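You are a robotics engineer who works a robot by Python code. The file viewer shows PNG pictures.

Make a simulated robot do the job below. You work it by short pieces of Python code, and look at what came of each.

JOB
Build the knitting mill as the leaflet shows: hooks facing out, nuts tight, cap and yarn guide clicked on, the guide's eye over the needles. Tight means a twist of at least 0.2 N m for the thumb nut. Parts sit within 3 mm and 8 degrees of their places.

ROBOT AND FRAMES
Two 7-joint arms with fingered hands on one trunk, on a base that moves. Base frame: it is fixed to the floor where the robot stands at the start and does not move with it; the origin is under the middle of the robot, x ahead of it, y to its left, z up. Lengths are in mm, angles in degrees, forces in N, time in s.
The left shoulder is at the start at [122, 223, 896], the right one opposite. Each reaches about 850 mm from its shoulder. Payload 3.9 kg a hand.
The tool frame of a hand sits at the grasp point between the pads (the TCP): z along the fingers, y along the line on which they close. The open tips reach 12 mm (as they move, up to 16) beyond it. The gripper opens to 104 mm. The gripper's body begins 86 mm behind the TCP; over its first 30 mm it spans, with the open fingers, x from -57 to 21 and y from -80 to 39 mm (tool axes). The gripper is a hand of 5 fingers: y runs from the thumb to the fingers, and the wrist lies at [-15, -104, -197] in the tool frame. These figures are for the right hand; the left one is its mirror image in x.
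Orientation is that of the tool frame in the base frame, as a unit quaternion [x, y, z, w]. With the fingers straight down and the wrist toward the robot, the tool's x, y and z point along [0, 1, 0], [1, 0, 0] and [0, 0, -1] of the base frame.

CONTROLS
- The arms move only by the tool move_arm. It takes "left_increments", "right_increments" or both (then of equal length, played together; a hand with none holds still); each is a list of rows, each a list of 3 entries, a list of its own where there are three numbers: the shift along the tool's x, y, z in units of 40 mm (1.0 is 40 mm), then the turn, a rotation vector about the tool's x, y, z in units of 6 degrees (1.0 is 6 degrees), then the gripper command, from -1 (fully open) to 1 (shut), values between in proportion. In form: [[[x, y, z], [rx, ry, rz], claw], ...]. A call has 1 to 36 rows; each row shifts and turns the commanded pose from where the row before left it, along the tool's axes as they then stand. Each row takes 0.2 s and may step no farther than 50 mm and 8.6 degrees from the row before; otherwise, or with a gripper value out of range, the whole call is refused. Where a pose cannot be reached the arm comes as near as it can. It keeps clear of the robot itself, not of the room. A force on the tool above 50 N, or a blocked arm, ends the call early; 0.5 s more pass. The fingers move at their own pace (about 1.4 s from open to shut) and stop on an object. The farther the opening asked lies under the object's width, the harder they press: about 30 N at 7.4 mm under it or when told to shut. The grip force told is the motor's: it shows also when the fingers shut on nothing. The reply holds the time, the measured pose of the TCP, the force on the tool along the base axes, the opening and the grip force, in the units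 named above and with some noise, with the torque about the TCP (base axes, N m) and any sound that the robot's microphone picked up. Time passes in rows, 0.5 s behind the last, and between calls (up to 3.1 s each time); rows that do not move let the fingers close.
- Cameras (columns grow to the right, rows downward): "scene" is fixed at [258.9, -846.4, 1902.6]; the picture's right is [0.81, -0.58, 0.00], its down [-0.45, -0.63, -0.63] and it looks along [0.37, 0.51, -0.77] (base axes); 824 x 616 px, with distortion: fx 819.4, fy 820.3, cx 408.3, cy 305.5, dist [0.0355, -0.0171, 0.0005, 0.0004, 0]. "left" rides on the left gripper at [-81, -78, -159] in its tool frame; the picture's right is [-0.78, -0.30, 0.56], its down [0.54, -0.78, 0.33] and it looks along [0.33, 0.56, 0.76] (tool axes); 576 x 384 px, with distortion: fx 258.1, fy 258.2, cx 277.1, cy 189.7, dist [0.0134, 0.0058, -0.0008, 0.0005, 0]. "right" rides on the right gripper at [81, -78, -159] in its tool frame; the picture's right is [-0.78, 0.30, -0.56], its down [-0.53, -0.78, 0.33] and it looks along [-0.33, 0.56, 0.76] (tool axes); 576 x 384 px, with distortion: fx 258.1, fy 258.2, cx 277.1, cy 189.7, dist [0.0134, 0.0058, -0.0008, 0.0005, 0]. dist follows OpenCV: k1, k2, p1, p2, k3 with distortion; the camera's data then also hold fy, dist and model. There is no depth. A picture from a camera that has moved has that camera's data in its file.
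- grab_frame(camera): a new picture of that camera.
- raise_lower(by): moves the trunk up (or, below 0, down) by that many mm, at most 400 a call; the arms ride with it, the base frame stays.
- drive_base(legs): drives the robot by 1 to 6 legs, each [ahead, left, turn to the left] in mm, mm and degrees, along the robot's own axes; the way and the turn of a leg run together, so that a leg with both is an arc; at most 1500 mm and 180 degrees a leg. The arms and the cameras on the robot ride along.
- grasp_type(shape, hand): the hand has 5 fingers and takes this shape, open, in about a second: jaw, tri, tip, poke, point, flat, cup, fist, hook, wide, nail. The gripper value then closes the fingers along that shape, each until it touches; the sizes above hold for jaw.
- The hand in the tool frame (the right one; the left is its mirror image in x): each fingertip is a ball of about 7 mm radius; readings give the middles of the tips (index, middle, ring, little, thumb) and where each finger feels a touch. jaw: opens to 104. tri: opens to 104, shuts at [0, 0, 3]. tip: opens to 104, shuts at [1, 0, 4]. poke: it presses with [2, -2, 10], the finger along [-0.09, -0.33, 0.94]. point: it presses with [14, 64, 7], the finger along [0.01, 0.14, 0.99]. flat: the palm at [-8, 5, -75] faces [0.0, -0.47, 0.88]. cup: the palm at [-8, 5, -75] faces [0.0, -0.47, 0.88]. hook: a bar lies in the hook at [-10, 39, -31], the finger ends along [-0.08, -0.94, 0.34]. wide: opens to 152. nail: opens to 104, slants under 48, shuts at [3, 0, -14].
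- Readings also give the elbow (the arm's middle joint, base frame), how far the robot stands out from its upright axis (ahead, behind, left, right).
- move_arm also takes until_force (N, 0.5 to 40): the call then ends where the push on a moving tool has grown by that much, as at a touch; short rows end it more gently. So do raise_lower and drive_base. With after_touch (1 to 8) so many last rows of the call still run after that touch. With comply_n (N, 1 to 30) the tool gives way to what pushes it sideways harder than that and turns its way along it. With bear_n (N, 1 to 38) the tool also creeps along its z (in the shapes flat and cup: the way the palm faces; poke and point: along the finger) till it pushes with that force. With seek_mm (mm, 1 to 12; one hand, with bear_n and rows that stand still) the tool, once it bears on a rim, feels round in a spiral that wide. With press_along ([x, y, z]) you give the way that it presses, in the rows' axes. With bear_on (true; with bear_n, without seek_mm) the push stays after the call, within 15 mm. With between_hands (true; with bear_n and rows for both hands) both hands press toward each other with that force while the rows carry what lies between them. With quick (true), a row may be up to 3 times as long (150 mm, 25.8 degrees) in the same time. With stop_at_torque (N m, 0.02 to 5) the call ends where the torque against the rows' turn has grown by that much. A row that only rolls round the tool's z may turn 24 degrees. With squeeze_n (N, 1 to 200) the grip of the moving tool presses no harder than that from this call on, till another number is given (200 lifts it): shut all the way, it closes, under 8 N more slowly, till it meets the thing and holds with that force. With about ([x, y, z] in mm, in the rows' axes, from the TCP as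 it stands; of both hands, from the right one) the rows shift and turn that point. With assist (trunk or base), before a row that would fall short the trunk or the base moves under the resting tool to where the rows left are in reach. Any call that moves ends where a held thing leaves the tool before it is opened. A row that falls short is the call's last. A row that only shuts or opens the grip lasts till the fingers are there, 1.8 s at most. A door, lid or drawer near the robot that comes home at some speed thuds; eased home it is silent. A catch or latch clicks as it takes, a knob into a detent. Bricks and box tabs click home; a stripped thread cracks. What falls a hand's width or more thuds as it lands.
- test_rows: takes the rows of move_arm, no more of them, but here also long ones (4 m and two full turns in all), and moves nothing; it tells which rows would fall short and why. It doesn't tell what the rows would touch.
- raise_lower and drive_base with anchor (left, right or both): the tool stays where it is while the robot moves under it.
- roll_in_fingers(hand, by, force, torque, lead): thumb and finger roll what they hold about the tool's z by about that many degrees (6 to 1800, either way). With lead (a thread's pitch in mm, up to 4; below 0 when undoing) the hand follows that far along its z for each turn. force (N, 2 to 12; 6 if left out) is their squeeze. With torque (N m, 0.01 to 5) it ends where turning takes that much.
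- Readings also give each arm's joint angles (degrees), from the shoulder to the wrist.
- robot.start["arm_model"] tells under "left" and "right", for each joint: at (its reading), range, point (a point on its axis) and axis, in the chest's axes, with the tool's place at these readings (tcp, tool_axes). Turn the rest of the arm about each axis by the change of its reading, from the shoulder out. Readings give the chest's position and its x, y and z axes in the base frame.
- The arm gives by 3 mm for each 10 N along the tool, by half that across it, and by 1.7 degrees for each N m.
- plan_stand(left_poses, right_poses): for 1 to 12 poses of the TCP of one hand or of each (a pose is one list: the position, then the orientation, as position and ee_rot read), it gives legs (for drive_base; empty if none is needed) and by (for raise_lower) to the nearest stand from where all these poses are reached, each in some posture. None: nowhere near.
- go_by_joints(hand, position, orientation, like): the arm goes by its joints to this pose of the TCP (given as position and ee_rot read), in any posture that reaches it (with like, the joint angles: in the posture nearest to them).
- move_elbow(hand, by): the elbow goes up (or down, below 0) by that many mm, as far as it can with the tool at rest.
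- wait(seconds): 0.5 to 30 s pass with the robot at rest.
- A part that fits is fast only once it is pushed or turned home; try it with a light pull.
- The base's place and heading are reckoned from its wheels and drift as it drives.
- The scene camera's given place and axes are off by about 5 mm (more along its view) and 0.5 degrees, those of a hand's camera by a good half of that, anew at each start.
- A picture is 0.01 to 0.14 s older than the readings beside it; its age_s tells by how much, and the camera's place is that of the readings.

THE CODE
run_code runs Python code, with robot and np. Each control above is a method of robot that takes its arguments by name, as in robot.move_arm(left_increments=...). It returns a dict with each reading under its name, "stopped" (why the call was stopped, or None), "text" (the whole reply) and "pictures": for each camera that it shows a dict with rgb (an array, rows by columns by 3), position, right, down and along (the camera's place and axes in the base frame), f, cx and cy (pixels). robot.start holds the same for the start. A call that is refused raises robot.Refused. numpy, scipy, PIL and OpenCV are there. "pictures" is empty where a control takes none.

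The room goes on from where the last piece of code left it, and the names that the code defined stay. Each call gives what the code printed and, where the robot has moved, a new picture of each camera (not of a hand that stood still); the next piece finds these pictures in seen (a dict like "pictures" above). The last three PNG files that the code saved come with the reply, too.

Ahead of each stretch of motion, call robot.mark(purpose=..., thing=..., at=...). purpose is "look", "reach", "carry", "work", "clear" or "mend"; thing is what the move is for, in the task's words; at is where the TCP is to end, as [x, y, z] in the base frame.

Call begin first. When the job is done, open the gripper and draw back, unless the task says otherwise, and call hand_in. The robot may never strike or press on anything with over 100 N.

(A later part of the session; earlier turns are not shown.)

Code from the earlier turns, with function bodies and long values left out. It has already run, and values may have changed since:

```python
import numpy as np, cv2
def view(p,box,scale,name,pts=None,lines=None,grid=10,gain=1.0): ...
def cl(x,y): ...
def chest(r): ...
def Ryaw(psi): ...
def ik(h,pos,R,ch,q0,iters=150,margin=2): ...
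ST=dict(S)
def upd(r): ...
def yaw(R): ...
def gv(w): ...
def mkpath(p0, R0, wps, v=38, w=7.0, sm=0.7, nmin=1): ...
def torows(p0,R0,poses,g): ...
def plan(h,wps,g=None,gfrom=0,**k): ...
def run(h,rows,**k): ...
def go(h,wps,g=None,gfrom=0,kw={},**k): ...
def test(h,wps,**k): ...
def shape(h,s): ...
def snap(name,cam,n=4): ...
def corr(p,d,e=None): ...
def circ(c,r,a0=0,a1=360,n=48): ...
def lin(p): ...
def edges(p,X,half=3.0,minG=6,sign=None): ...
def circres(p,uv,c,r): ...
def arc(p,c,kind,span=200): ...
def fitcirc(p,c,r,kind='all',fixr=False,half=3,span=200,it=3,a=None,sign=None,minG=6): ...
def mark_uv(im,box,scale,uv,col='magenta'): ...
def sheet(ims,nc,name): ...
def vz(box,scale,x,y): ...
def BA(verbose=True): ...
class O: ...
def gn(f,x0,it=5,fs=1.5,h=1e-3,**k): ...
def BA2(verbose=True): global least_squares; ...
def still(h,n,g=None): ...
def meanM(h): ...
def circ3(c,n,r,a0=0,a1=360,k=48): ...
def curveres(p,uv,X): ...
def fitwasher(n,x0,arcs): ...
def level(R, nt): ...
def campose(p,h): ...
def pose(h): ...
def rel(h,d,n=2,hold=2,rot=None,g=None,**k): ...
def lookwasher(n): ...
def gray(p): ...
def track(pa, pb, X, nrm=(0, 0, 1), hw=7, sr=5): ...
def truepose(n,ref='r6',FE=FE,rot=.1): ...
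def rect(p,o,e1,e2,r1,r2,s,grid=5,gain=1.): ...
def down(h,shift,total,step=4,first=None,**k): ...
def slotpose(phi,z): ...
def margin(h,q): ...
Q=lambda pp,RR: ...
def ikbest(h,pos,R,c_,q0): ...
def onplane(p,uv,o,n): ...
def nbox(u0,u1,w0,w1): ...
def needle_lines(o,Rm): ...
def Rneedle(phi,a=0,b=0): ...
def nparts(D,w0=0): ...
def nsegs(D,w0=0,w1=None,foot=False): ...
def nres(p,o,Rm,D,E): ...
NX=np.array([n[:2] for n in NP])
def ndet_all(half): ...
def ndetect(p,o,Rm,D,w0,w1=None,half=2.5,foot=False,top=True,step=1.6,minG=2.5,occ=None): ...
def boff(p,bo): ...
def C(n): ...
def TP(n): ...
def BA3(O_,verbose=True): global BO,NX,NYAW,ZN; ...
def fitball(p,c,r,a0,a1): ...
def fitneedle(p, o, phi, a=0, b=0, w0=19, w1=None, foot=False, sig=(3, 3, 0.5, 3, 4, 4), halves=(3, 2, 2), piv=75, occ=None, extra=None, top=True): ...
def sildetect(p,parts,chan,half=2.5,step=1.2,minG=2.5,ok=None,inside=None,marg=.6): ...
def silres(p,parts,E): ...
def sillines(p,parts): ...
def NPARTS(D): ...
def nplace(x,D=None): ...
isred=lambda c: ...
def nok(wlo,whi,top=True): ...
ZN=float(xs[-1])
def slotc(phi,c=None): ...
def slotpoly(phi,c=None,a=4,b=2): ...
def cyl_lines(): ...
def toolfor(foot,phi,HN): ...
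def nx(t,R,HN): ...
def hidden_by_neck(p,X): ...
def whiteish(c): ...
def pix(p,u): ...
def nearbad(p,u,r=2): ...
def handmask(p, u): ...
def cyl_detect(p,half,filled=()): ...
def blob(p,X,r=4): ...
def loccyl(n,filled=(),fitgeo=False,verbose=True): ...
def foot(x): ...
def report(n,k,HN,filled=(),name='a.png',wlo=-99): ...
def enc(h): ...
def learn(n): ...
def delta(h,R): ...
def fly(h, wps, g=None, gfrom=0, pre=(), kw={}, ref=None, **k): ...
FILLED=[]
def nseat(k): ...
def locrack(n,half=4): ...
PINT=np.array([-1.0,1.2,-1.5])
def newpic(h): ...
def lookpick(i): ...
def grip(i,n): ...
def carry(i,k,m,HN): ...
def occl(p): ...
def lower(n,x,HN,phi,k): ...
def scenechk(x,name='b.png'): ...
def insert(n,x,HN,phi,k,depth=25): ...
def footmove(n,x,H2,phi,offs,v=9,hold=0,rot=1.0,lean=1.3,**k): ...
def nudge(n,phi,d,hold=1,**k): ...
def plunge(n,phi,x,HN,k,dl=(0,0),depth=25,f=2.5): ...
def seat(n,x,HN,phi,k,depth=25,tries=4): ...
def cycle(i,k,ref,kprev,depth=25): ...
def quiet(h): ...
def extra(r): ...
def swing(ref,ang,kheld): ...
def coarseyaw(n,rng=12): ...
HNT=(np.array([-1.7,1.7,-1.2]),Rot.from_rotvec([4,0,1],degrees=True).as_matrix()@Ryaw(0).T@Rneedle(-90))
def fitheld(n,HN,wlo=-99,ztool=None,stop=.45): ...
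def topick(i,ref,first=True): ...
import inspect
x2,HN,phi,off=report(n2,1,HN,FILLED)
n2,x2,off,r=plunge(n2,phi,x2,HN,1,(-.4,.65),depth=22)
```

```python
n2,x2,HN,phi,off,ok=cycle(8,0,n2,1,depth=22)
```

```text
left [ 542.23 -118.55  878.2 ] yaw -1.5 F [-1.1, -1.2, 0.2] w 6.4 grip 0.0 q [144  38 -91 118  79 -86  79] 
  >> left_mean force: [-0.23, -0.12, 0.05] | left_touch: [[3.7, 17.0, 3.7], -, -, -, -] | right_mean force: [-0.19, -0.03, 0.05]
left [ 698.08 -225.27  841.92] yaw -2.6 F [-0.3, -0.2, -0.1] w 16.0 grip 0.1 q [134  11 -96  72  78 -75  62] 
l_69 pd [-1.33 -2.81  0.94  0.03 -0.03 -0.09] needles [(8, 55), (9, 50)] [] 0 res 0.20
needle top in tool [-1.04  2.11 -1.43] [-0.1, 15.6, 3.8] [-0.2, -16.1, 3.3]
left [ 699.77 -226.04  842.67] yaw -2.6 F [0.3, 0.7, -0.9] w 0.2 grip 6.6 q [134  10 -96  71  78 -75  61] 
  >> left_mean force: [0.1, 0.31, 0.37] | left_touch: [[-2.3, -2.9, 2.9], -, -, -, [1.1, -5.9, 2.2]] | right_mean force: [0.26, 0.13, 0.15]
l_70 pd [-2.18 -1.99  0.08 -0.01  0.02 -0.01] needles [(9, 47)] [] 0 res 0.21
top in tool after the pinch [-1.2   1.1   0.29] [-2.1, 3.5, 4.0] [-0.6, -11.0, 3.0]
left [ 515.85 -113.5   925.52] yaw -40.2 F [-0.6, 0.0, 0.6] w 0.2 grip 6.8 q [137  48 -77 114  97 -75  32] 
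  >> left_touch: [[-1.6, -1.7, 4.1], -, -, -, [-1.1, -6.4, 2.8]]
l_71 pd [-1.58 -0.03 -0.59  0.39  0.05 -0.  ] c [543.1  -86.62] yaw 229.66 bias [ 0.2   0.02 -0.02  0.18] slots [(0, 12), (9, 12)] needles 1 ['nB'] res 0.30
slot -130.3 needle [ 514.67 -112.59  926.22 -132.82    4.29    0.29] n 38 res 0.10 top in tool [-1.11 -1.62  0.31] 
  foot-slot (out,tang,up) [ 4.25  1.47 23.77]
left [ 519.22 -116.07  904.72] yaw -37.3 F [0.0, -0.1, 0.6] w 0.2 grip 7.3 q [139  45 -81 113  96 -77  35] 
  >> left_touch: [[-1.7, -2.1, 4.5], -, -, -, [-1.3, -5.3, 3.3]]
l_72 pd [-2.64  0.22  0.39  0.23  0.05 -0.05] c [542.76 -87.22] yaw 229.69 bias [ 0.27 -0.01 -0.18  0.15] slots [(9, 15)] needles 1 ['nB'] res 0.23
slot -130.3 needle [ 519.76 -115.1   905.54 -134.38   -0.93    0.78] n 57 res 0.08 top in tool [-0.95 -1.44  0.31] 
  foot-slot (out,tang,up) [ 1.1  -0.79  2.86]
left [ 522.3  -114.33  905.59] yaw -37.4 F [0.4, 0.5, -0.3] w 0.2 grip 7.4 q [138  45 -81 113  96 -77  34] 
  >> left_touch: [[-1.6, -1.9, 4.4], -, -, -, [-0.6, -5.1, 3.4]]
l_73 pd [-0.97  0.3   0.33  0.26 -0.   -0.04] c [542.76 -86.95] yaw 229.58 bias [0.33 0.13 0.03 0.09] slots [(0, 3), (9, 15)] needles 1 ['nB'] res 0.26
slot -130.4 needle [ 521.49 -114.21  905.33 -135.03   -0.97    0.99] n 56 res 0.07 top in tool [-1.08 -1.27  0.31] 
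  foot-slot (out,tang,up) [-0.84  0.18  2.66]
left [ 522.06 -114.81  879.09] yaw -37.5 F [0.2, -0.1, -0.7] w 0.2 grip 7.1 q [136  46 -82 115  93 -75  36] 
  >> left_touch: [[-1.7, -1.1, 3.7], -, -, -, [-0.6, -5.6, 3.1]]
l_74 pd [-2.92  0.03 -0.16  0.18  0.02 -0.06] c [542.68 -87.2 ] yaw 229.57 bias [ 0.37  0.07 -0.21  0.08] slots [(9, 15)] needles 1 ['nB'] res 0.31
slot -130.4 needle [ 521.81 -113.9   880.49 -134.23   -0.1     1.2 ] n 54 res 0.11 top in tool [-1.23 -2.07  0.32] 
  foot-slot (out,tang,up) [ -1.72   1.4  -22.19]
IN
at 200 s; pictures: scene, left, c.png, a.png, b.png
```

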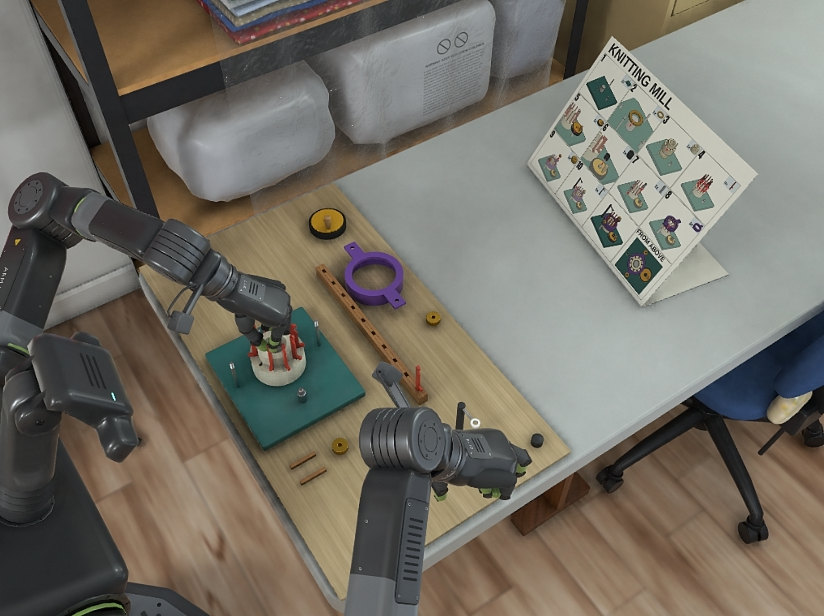

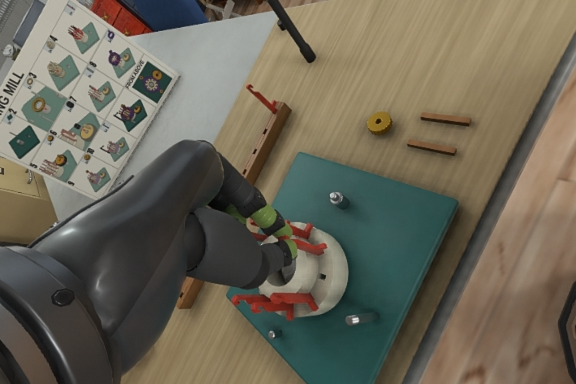

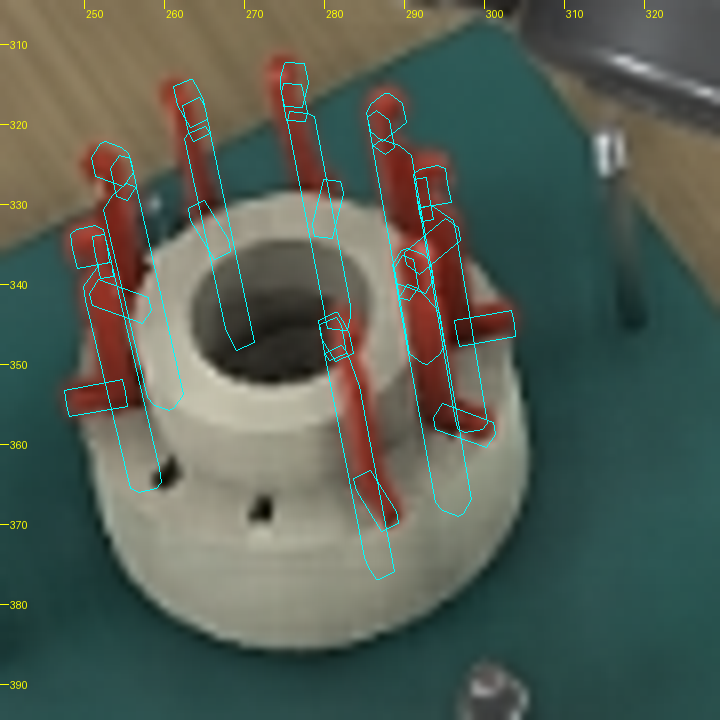

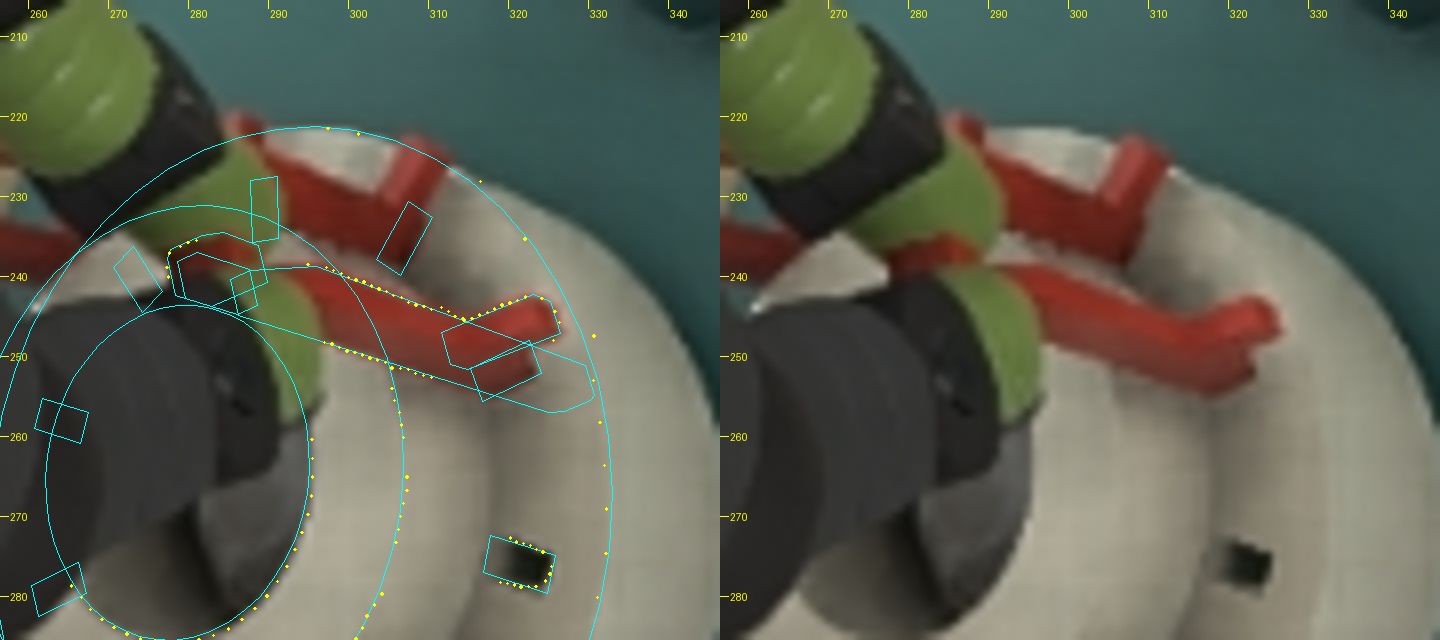

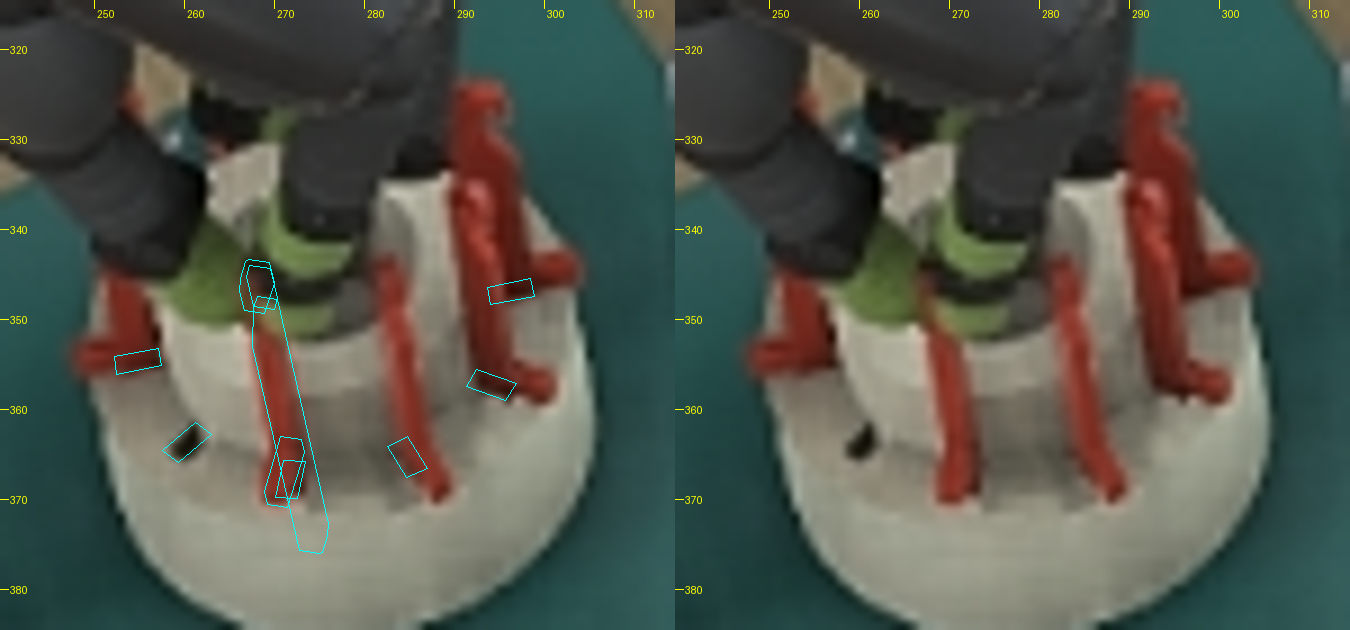

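```python
FILLED.append(0)
n=topick(9,n2)
snap('sc9','scene',6); ps=C('sc9'); view(ps,(240,305,330,395),8,'c.png',lines=sum([sillines(ps,nplace(nseat(k_))) for k_ in FILLED],[]))
t,R=TP(n); e=R.T@(np.r_[NX[9],ZN]-t)-PINT; print(e)
assert np.abs(e).max()<4.5
m,HN=grip(9,n)
assert ST['left_finger_force']>3
n,x,HN,phi,off=carry(9,9,m,HN); scenechk(x)
```

```text
left [ 521.84 -114.99  879.18] yaw -37.5 F [0.5, -0.3, 0.5] w 6.2 grip 0.0 q [136  46 -82 115  93 -75  36] 
  >> left_mean force: [-0.03, 0.15, -0.03] | left_touch: [[4.1, 17.3, 5.2], -, -, -, -] | right_mean force: [-0.04, 0.07, -0.05]
left [ 700.2  -260.9   842.03] yaw -2.8 F [0.2, 0.3, 0.7] w 15.0 grip 0.0 q [132   5 -94  66  76 -76  61] 
l_75 pd [-3.15 -2.32 -0.46  0.02  0.01 -0.04] needles [(9, 55)] [] 0 res 0.31
needle top in tool [-0.69 -1.01  0.68] [0.2, 14.4, 4.4] [0.1, -15.4, 2.9]
[ 0.31 -2.21  2.18]
left [ 697.73 -258.7   840.26] yaw -2.9 F [0.4, -0.6, 0.6] w 0.0 grip 7.1 q [134   5 -95  67  78 -76  62] 
  >> left_mean force: [0.06, -0.17, 0.22] | left_touch: [[-0.7, 2.7, 4.1], -, -, -, [0.3, -1.0, 3.0]] | right_mean force: [-0.11, -0.01, 0.12]
l_76 pd [0. 0. 0. 0. 0. 0.] needles [] [] 0 res 0.00
top in tool after the pinch [-1.64  4.01 -3.99] [-0.9, 6.7, 3.6] [0.0, -7.0, 3.7]
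left [502.57 -95.35 921.3 ] yaw -75.1 F [-0.8, 0.2, 0.6] w 0.0 grip 6.7 q [125  49 -65 104 116 -80 -12] 
  >> left_touch: [[-1.1, 3.1, 4.2], -, -, -, [-0.9, -0.7, 2.8]]
l_77 pd [-2.82  0.52 -0.5   0.06  0.04 -0.03] c [542.94 -89.04] yaw 230.98 bias [ 0.26  0.07 -0.02  0.23] slots [(9, 12)] needles 0 [] res 0.22
slot -165.0 needle [ 503.89  -98.1   927.24 -170.18    1.5     0.07] n 26 res 0.08 top in tool [-2.    2.07 -3.99] 
  foot-slot (out,tang,up) [ 6.36  0.88 24.58]
at 211 s; pictures: scene, left, c.png, a.png, b.png
```

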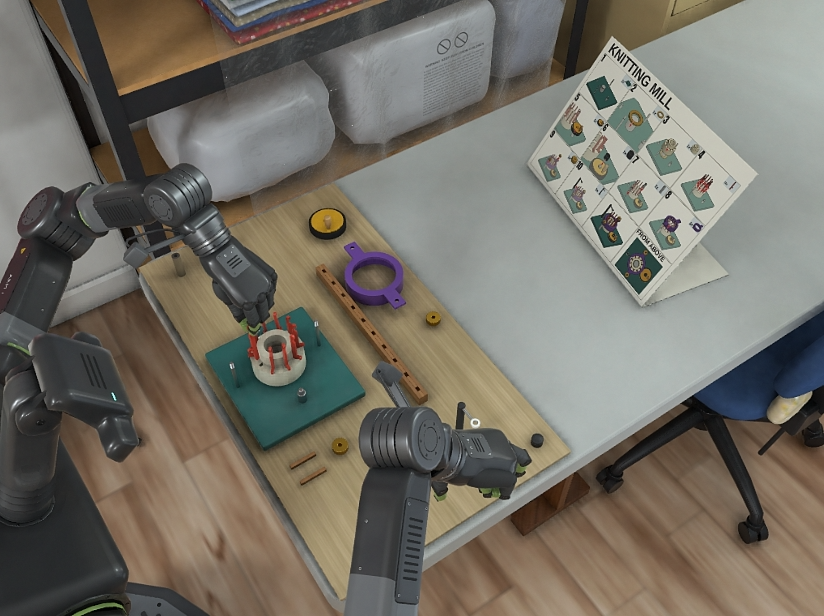

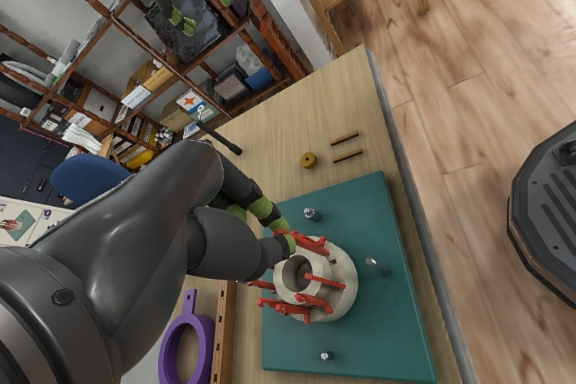

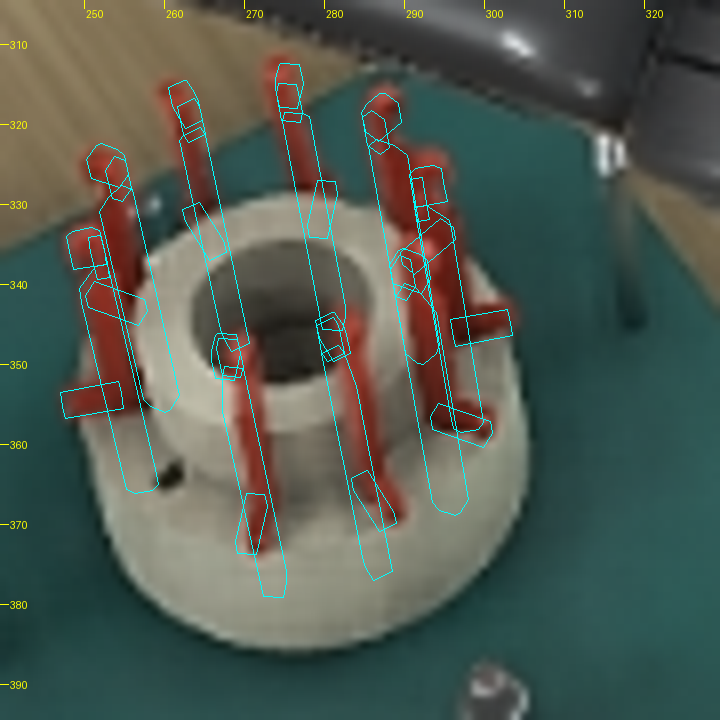

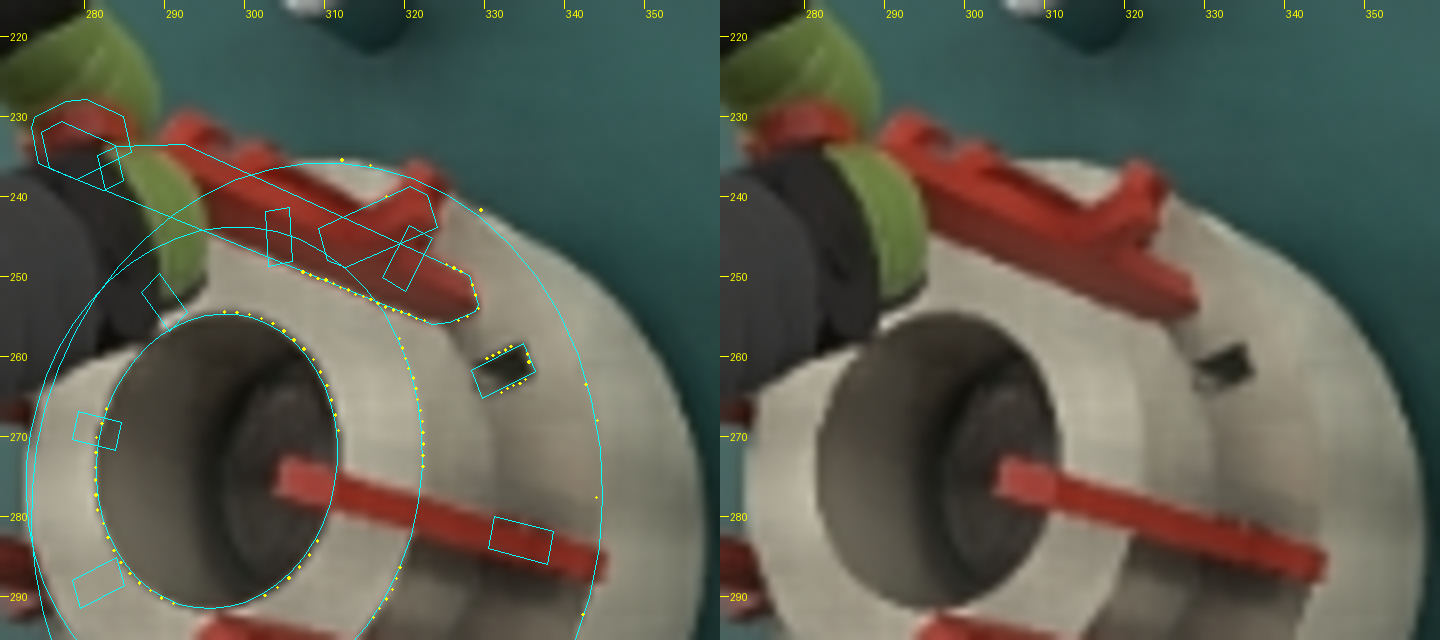

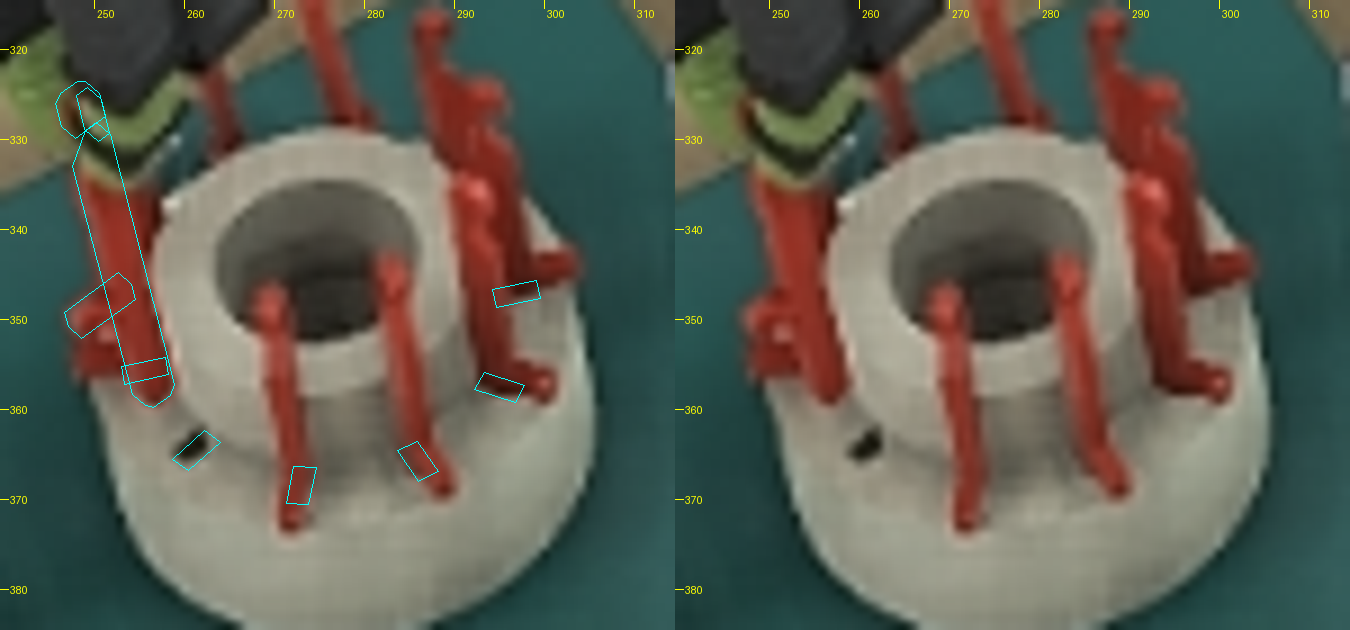

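```python
p=C(n); ims=[]
for zt in(-4,-2.5,-1.2):
    H_=(np.r_[-1.3,2.5,zt],HN[1]); x_,H2,E,res=fitheld(n,H_,ztool=zt); print(zt,x_,H2[0],res,len(E),Rneedle(phi).T@(foot(x_)-slotc(phi)))
    ims.append(view(p,(268,222,338,262),7,None,lines=sillines(p,nplace(x_))))
sheet(ims+[view(p,(268,222,338,262),7,None)],2,'a.png'); print(ST['left_fingertips'],HNT)
```

```text
-4 [ 504.56  -98.5   927.29 -171.77    1.14   -0.31] [-1.46  2.63 -4.  ] 0.060286924240326 27 [ 6.38  0.83 24.62]
-2.5 [ 504.63  -98.67  925.8  -170.31    1.39    0.02] [-1.43  2.71 -2.5 ] 0.060385736178933946 26 [ 5.85  1.45 23.13]
-1.2 [ 504.65  -98.66  924.5  -170.72    1.71    0.35] [-1.41  2.62 -1.2 ] 0.0503539349500552 26 [ 5.41  1.96 21.84]
[[-2.9, 6.2, 3.3], [10.0, -3.1, -58.9], [25.3, -4.0, -66.6], [37.0, -5.8, -70.9], [-1.5, -7.3, 3.4]] (array([-1.7,  1.7, -1.2]), array([[-1.  , -0.02, -0.  ],
       [-0.02,  1.  ,  0.07],
       [-0.  ,  0.07, -1.  ]]))
at 211 s; pictures: a.png
```

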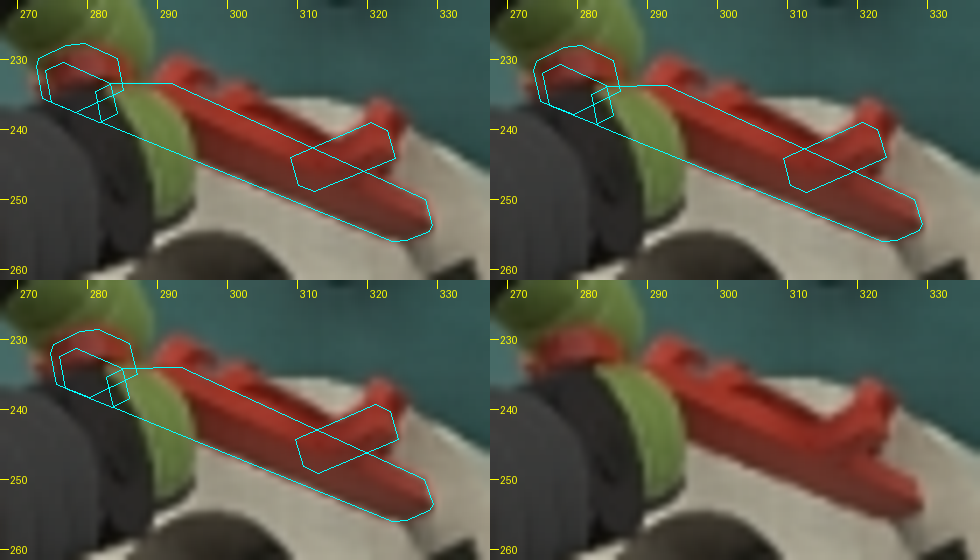

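```python
src=inspect.getsource(loccyl).replace("[(x[8]-y0)/5]","[(x[8]-y0)/YSIG]"); YSIG=5; exec(src)
HN=(np.r_[-1.4,2.7,-2.2],HN[1]); x,HN,phi,off=report(n,9,HN,FILLED)
YSIG=.5
footmove(n,x,HN,phi,[(2.0,0,17),(.5,0,11),(.3,0,4)],v=8)
n=newpic('left'); x,HN,phi,off=report(n,9,HN,FILLED); learn(n); scenechk(x)
```

```text
l_77 pd [-2.82  0.52 -0.5   0.06  0.04 -0.03] c [542.94 -89.04] yaw 230.98 bias [ 0.26  0.07 -0.02  0.23] slots [(9, 12)] needles 0 [] res 0.21
slot -165.0 needle [ 504.63  -98.73  925.5  -170.71    1.41    0.12] n 26 res 0.04 top in tool [-1.45  2.75 -2.2 ] 
  foot-slot (out,tang,up) [ 5.74  1.54 22.84]
left [507.07 -95.82 902.47] yaw -69.9 F [0.0, 0.1, 0.3] w 0.0 grip 6.9 q [125  50 -68 108 111 -77  -6] 
  >> left_touch: [[-0.9, 2.6, 3.8], -, -, -, [-0.8, -1.9, 3.0]]
l_78 pd [-1.63  0.05 -0.91  0.05  0.02 -0.03] c [543.03 -88.99] yaw 230.98 bias [ 0.29  0.01 -0.17  0.  ] slots [] needles 0 [] res 0.29
slot -165.0 needle [ 507.79  -99.59  906.38 -165.7    -0.04    1.62] n 45 res 0.09 top in tool [-1.59  2.83 -2.21] 
  foot-slot (out,tang,up) [0.59 1.1  3.72]
at 212 s; pictures: scene, left, a.png, b.png
```

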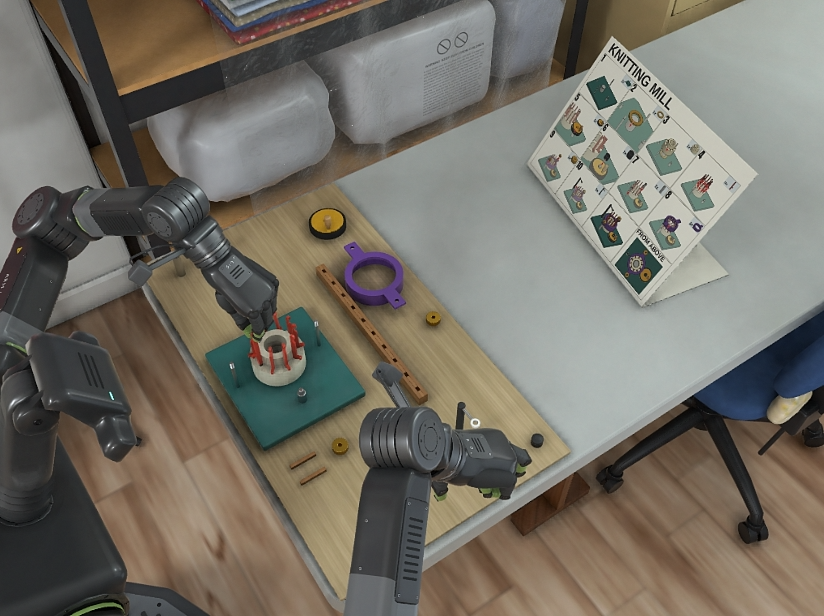

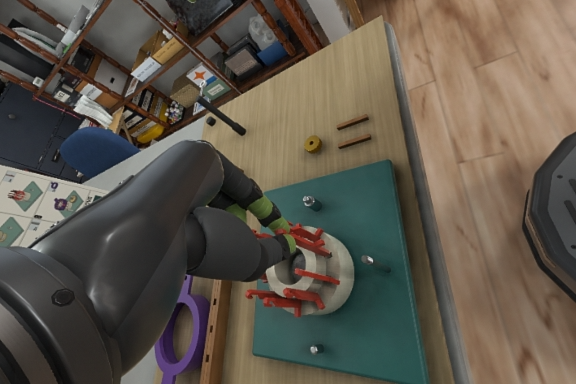

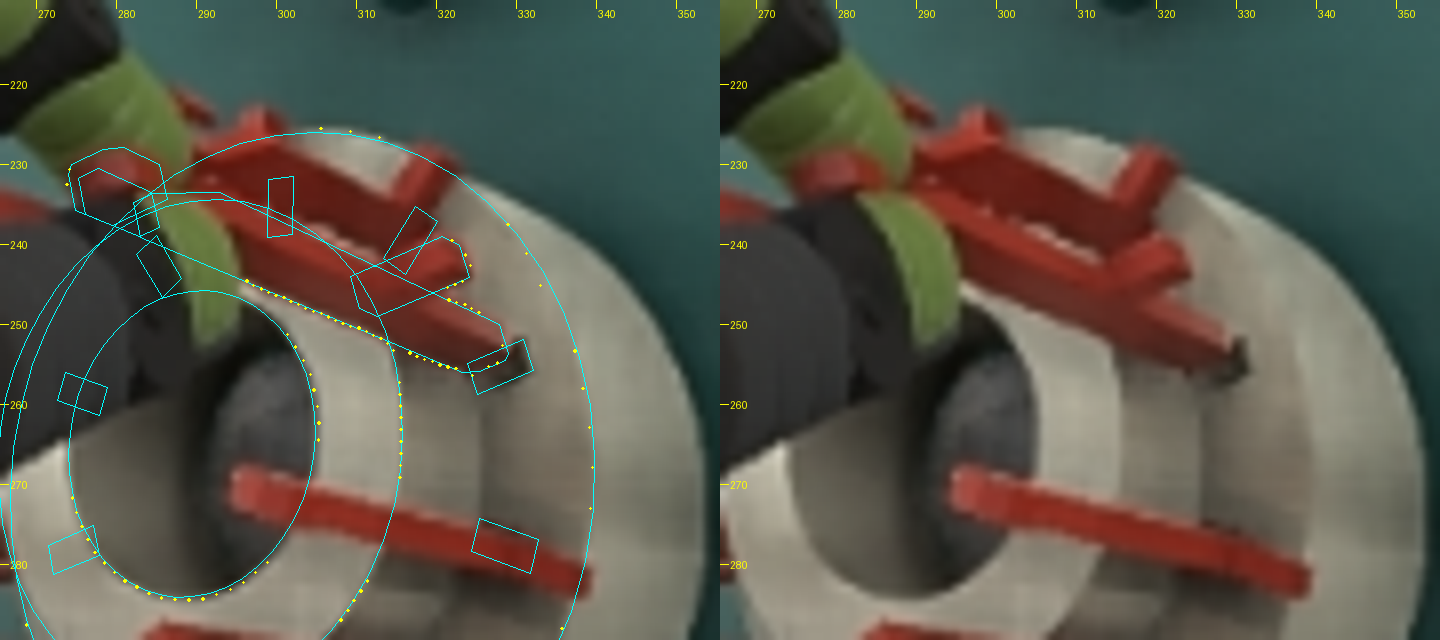

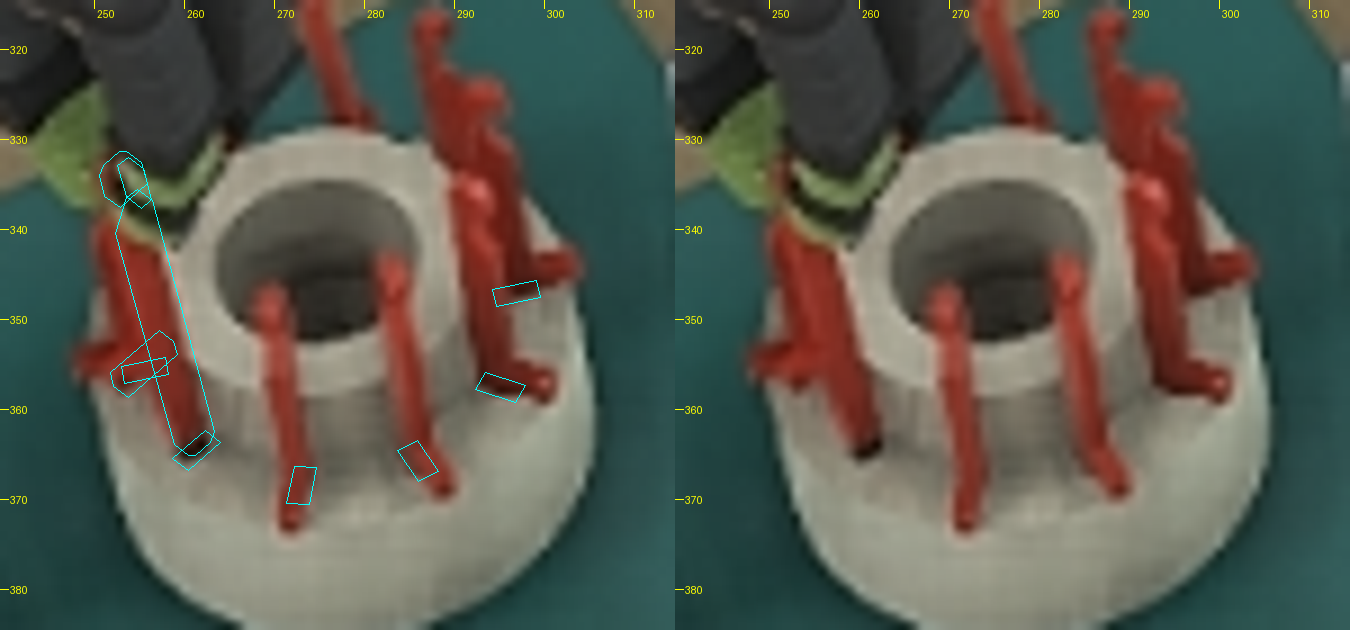

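```python
def seat2(n,x,HN,phi,off,k,depth=25,tries=3):
    for it in range(tries):
        if off[2]<3.2 and abs(off[1])<.6 and off[0]<.6: break
        dz=min(-.3,1.6-off[2]) if off[2]>1.6 else max(0,1.0-off[2])
        d=np.array([min(0,-.2-off[0]) if off[0]>-.4 else .3,-off[1]*(1 if it==0 else .8),dz])
        nudge(n,phi,[d/2,d],hold=0)
        n=newpic('left'); x,HN,phi,off=report(n,k,HN,FILLED)
    else:
        if not(off[2]<3.2 and abs(off[1])<.7 and off[0]<.6): return n,x,HN,phi,off,False
    n2,x2,off2,r=plunge(n,phi,x,HN,k,(min(0,-.1-off[0]),-.8*off[1]),depth)
    return n2,x2,HN,phi,off2,off2[2]<-depth+4
n2,x2,HN,phi,off,ok=seat2(n,x,HN,phi,off,9,depth=19); print(ok); scenechk(x2)
```

```text
left [506.6  -93.98 901.11] yaw -69.8 F [-0.4, 0.1, -0.3] w 0.0 grip 6.3 q [125  50 -68 108 111 -77  -6] 
  >> left_touch: [[-1.3, 2.9, 3.5], -, -, -, [-0.9, -0.7, 2.6]]
l_79 pd [-2.44  0.16 -0.5   0.04  0.04 -0.03] c [542.98 -88.99] yaw 230.98 bias [ 0.33  0.02 -0.1   0.  ] slots [] needles 0 [] res 0.22
slot -165.0 needle [ 508.12  -97.96  905.19 -165.31   -0.23    1.46] n 57 res 0.07 top in tool [-1.76  2.87 -2.2 ] 
  foot-slot (out,tang,up) [ 0.04 -0.67  2.53]
left [506.79 -94.53 900.42] yaw -69.8 F [-0.4, -0.2, 0.6] w 0.0 grip 7.1 q [125  50 -68 108 111 -77  -6] 
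  >> left_touch: [[-1.5, 2.9, 4.3], -, -, -, [-0.9, -0.9, 3.3]]
l_80 pd [-2.29  0.38 -0.84  0.07  0.03 -0.03] c [543.   -89.05] yaw 230.98 bias [ 0.3  -0.02 -0.09  0.  ] slots [] needles 0 [] res 0.35
slot -165.0 needle [ 507.93  -98.1   904.55 -164.74   -0.29    1.52] n 58 res 0.09 top in tool [-1.9   2.86 -2.2 ] 
  foot-slot (out,tang,up) [ 0.17 -0.76  1.89]
left [508.29 -94.13 898.92] yaw -69.9 F [-0.2, -0.4, -0.3] w 0.0 grip 6.9 q [124  50 -68 108 111 -77  -6] 
  >> left_touch: [[-1.1, 3.2, 4.2], -, -, -, [-1.0, -1.8, 3.4]]
l_81 pd [-2.19 -0.28 -0.44  0.01  0.02 -0.02] c [543.  -88.9] yaw 230.98 bias [ 0.3   0.02 -0.1   0.  ] slots [] needles 0 [] res 0.28
slot -165.0 needle [ 509.25  -98.57  902.95 -166.48   -0.06    2.3 ] n 55 res 0.10 top in tool [-1.95  2.74 -2.2 ] 
  foot-slot (out,tang,up) [-2.09  0.62  0.32]
left [507.96 -94.07 896.78] yaw -69.9 F [-0.2, 0.5, -0.1] w 0.0 grip 6.8 q [124  50 -68 108 111 -77  -6] stopped in row 3 (left hand): the force on the tool changed by as much as was asked; the commanded pose now lies on the row's line, as far along as the tool got
  >> left_touch: [[-0.7, 3.1, 3.8], -, -, -, [-0.6, -1.4, 1.8]]
l_82 pd [-2.45  0.23 -0.56  0.04  0.04 -0.03] c [542.98 -89.01] yaw 230.98 bias [ 0.31  0.01 -0.12  0.  ] slots [] needles 0 [] res 0.31
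slot -165.0 needle [ 509.6   -97.9   900.9  -166.45   -0.46    1.58] n 65 res 0.10 top in tool [-1.64  2.88 -2.21] 
  foot-slot (out,tang,up) [-1.6  -0.65 -1.76]
False
at 216 s; pictures: scene, left, a.png, b.png
```

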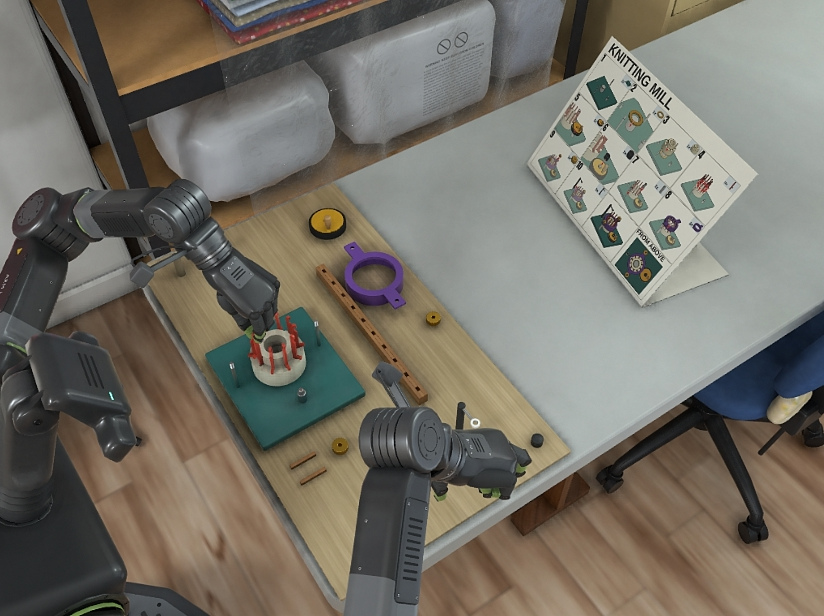

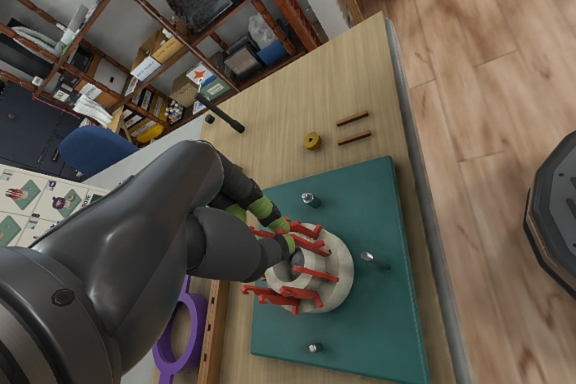

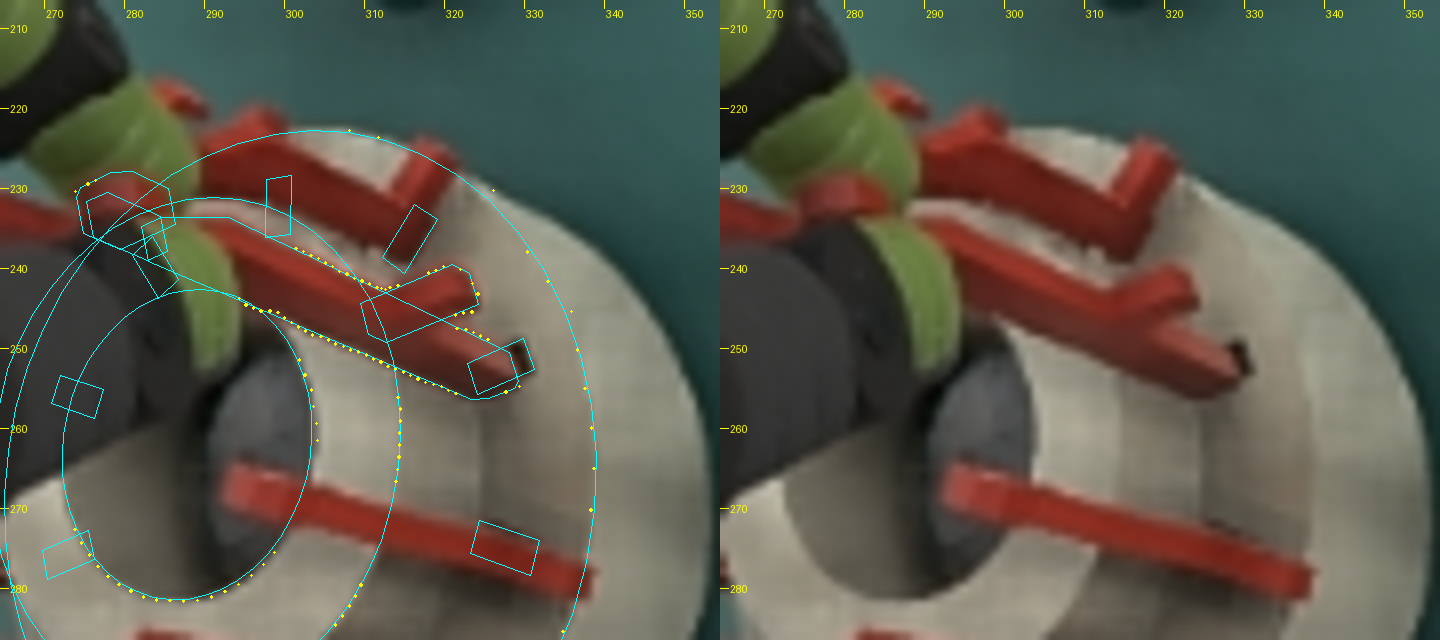

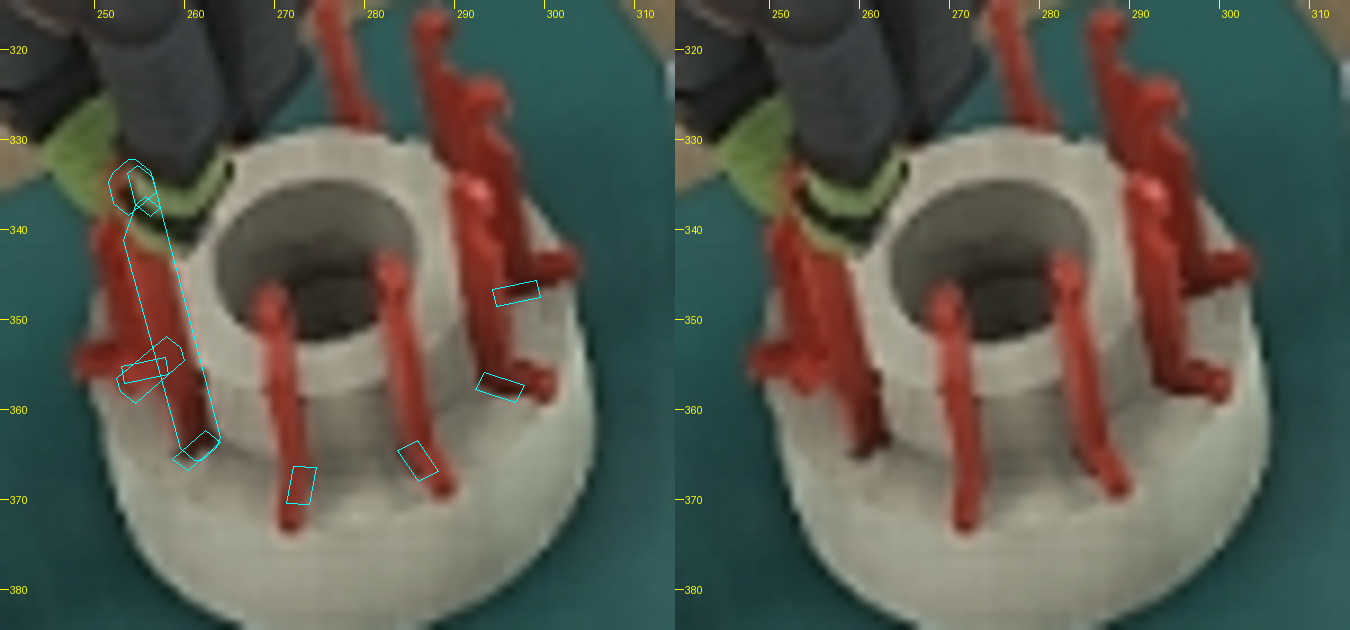

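```python
HN=(np.r_[HN[0][:2],-3.9],HN[1]); x,HN,phi,off=report(n2,9,HN,FILLED)
robot.mark(purpose='mend',thing='needle 10',at=(TP(n2)[0]+[0,-1.3,1]).tolist())
d=np.array([.5,-off[1]*.9,1.3]); nudge(n2,phi,[[0,0,1],d],hold=0)
n=newpic('left'); x,HN,phi,off=report(n,9,HN,FILLED); scenechk(x)
```

```text
l_82 pd [-2.45  0.23 -0.56  0.04  0.04 -0.03] c [542.98 -89.01] yaw 230.98 bias [ 0.31  0.01 -0.12  0.  ] slots [] needles 0 [] res 0.31
slot -165.0 needle [ 508.59  -97.38  902.52 -166.99   -0.29    1.74] n 64 res 0.10 top in tool [-2.36  2.11 -3.88] 
  foot-slot (out,tang,up) [-1.   -1.15 -0.14]
left [507.73 -94.12 897.21] yaw -69.9 F [0.3, 0.0, 0.7] w 0.0 grip 6.9 q [124  50 -68 108 111 -77  -6] 
  >> left_touch: [[-1.0, 3.0, 4.1], -, -, -, [-0.9, -1.1, 2.7]]
l_83 pd [-2.48 -0.01 -0.52  0.03  0.04 -0.03] c [542.99 -88.96] yaw 230.98 bias [ 0.3   0.01 -0.12  0.  ] slots [] needles 0 [] res 0.25
slot -165.0 needle [ 508.42  -97.75  903.03 -167.14   -0.61    1.81] n 66 res 0.07 top in tool [-2.31  2.18 -3.88] 
  foot-slot (out,tang,up) [-0.83 -1.24  0.38]
at 216 s; pictures: scene, a.png, b.png
```

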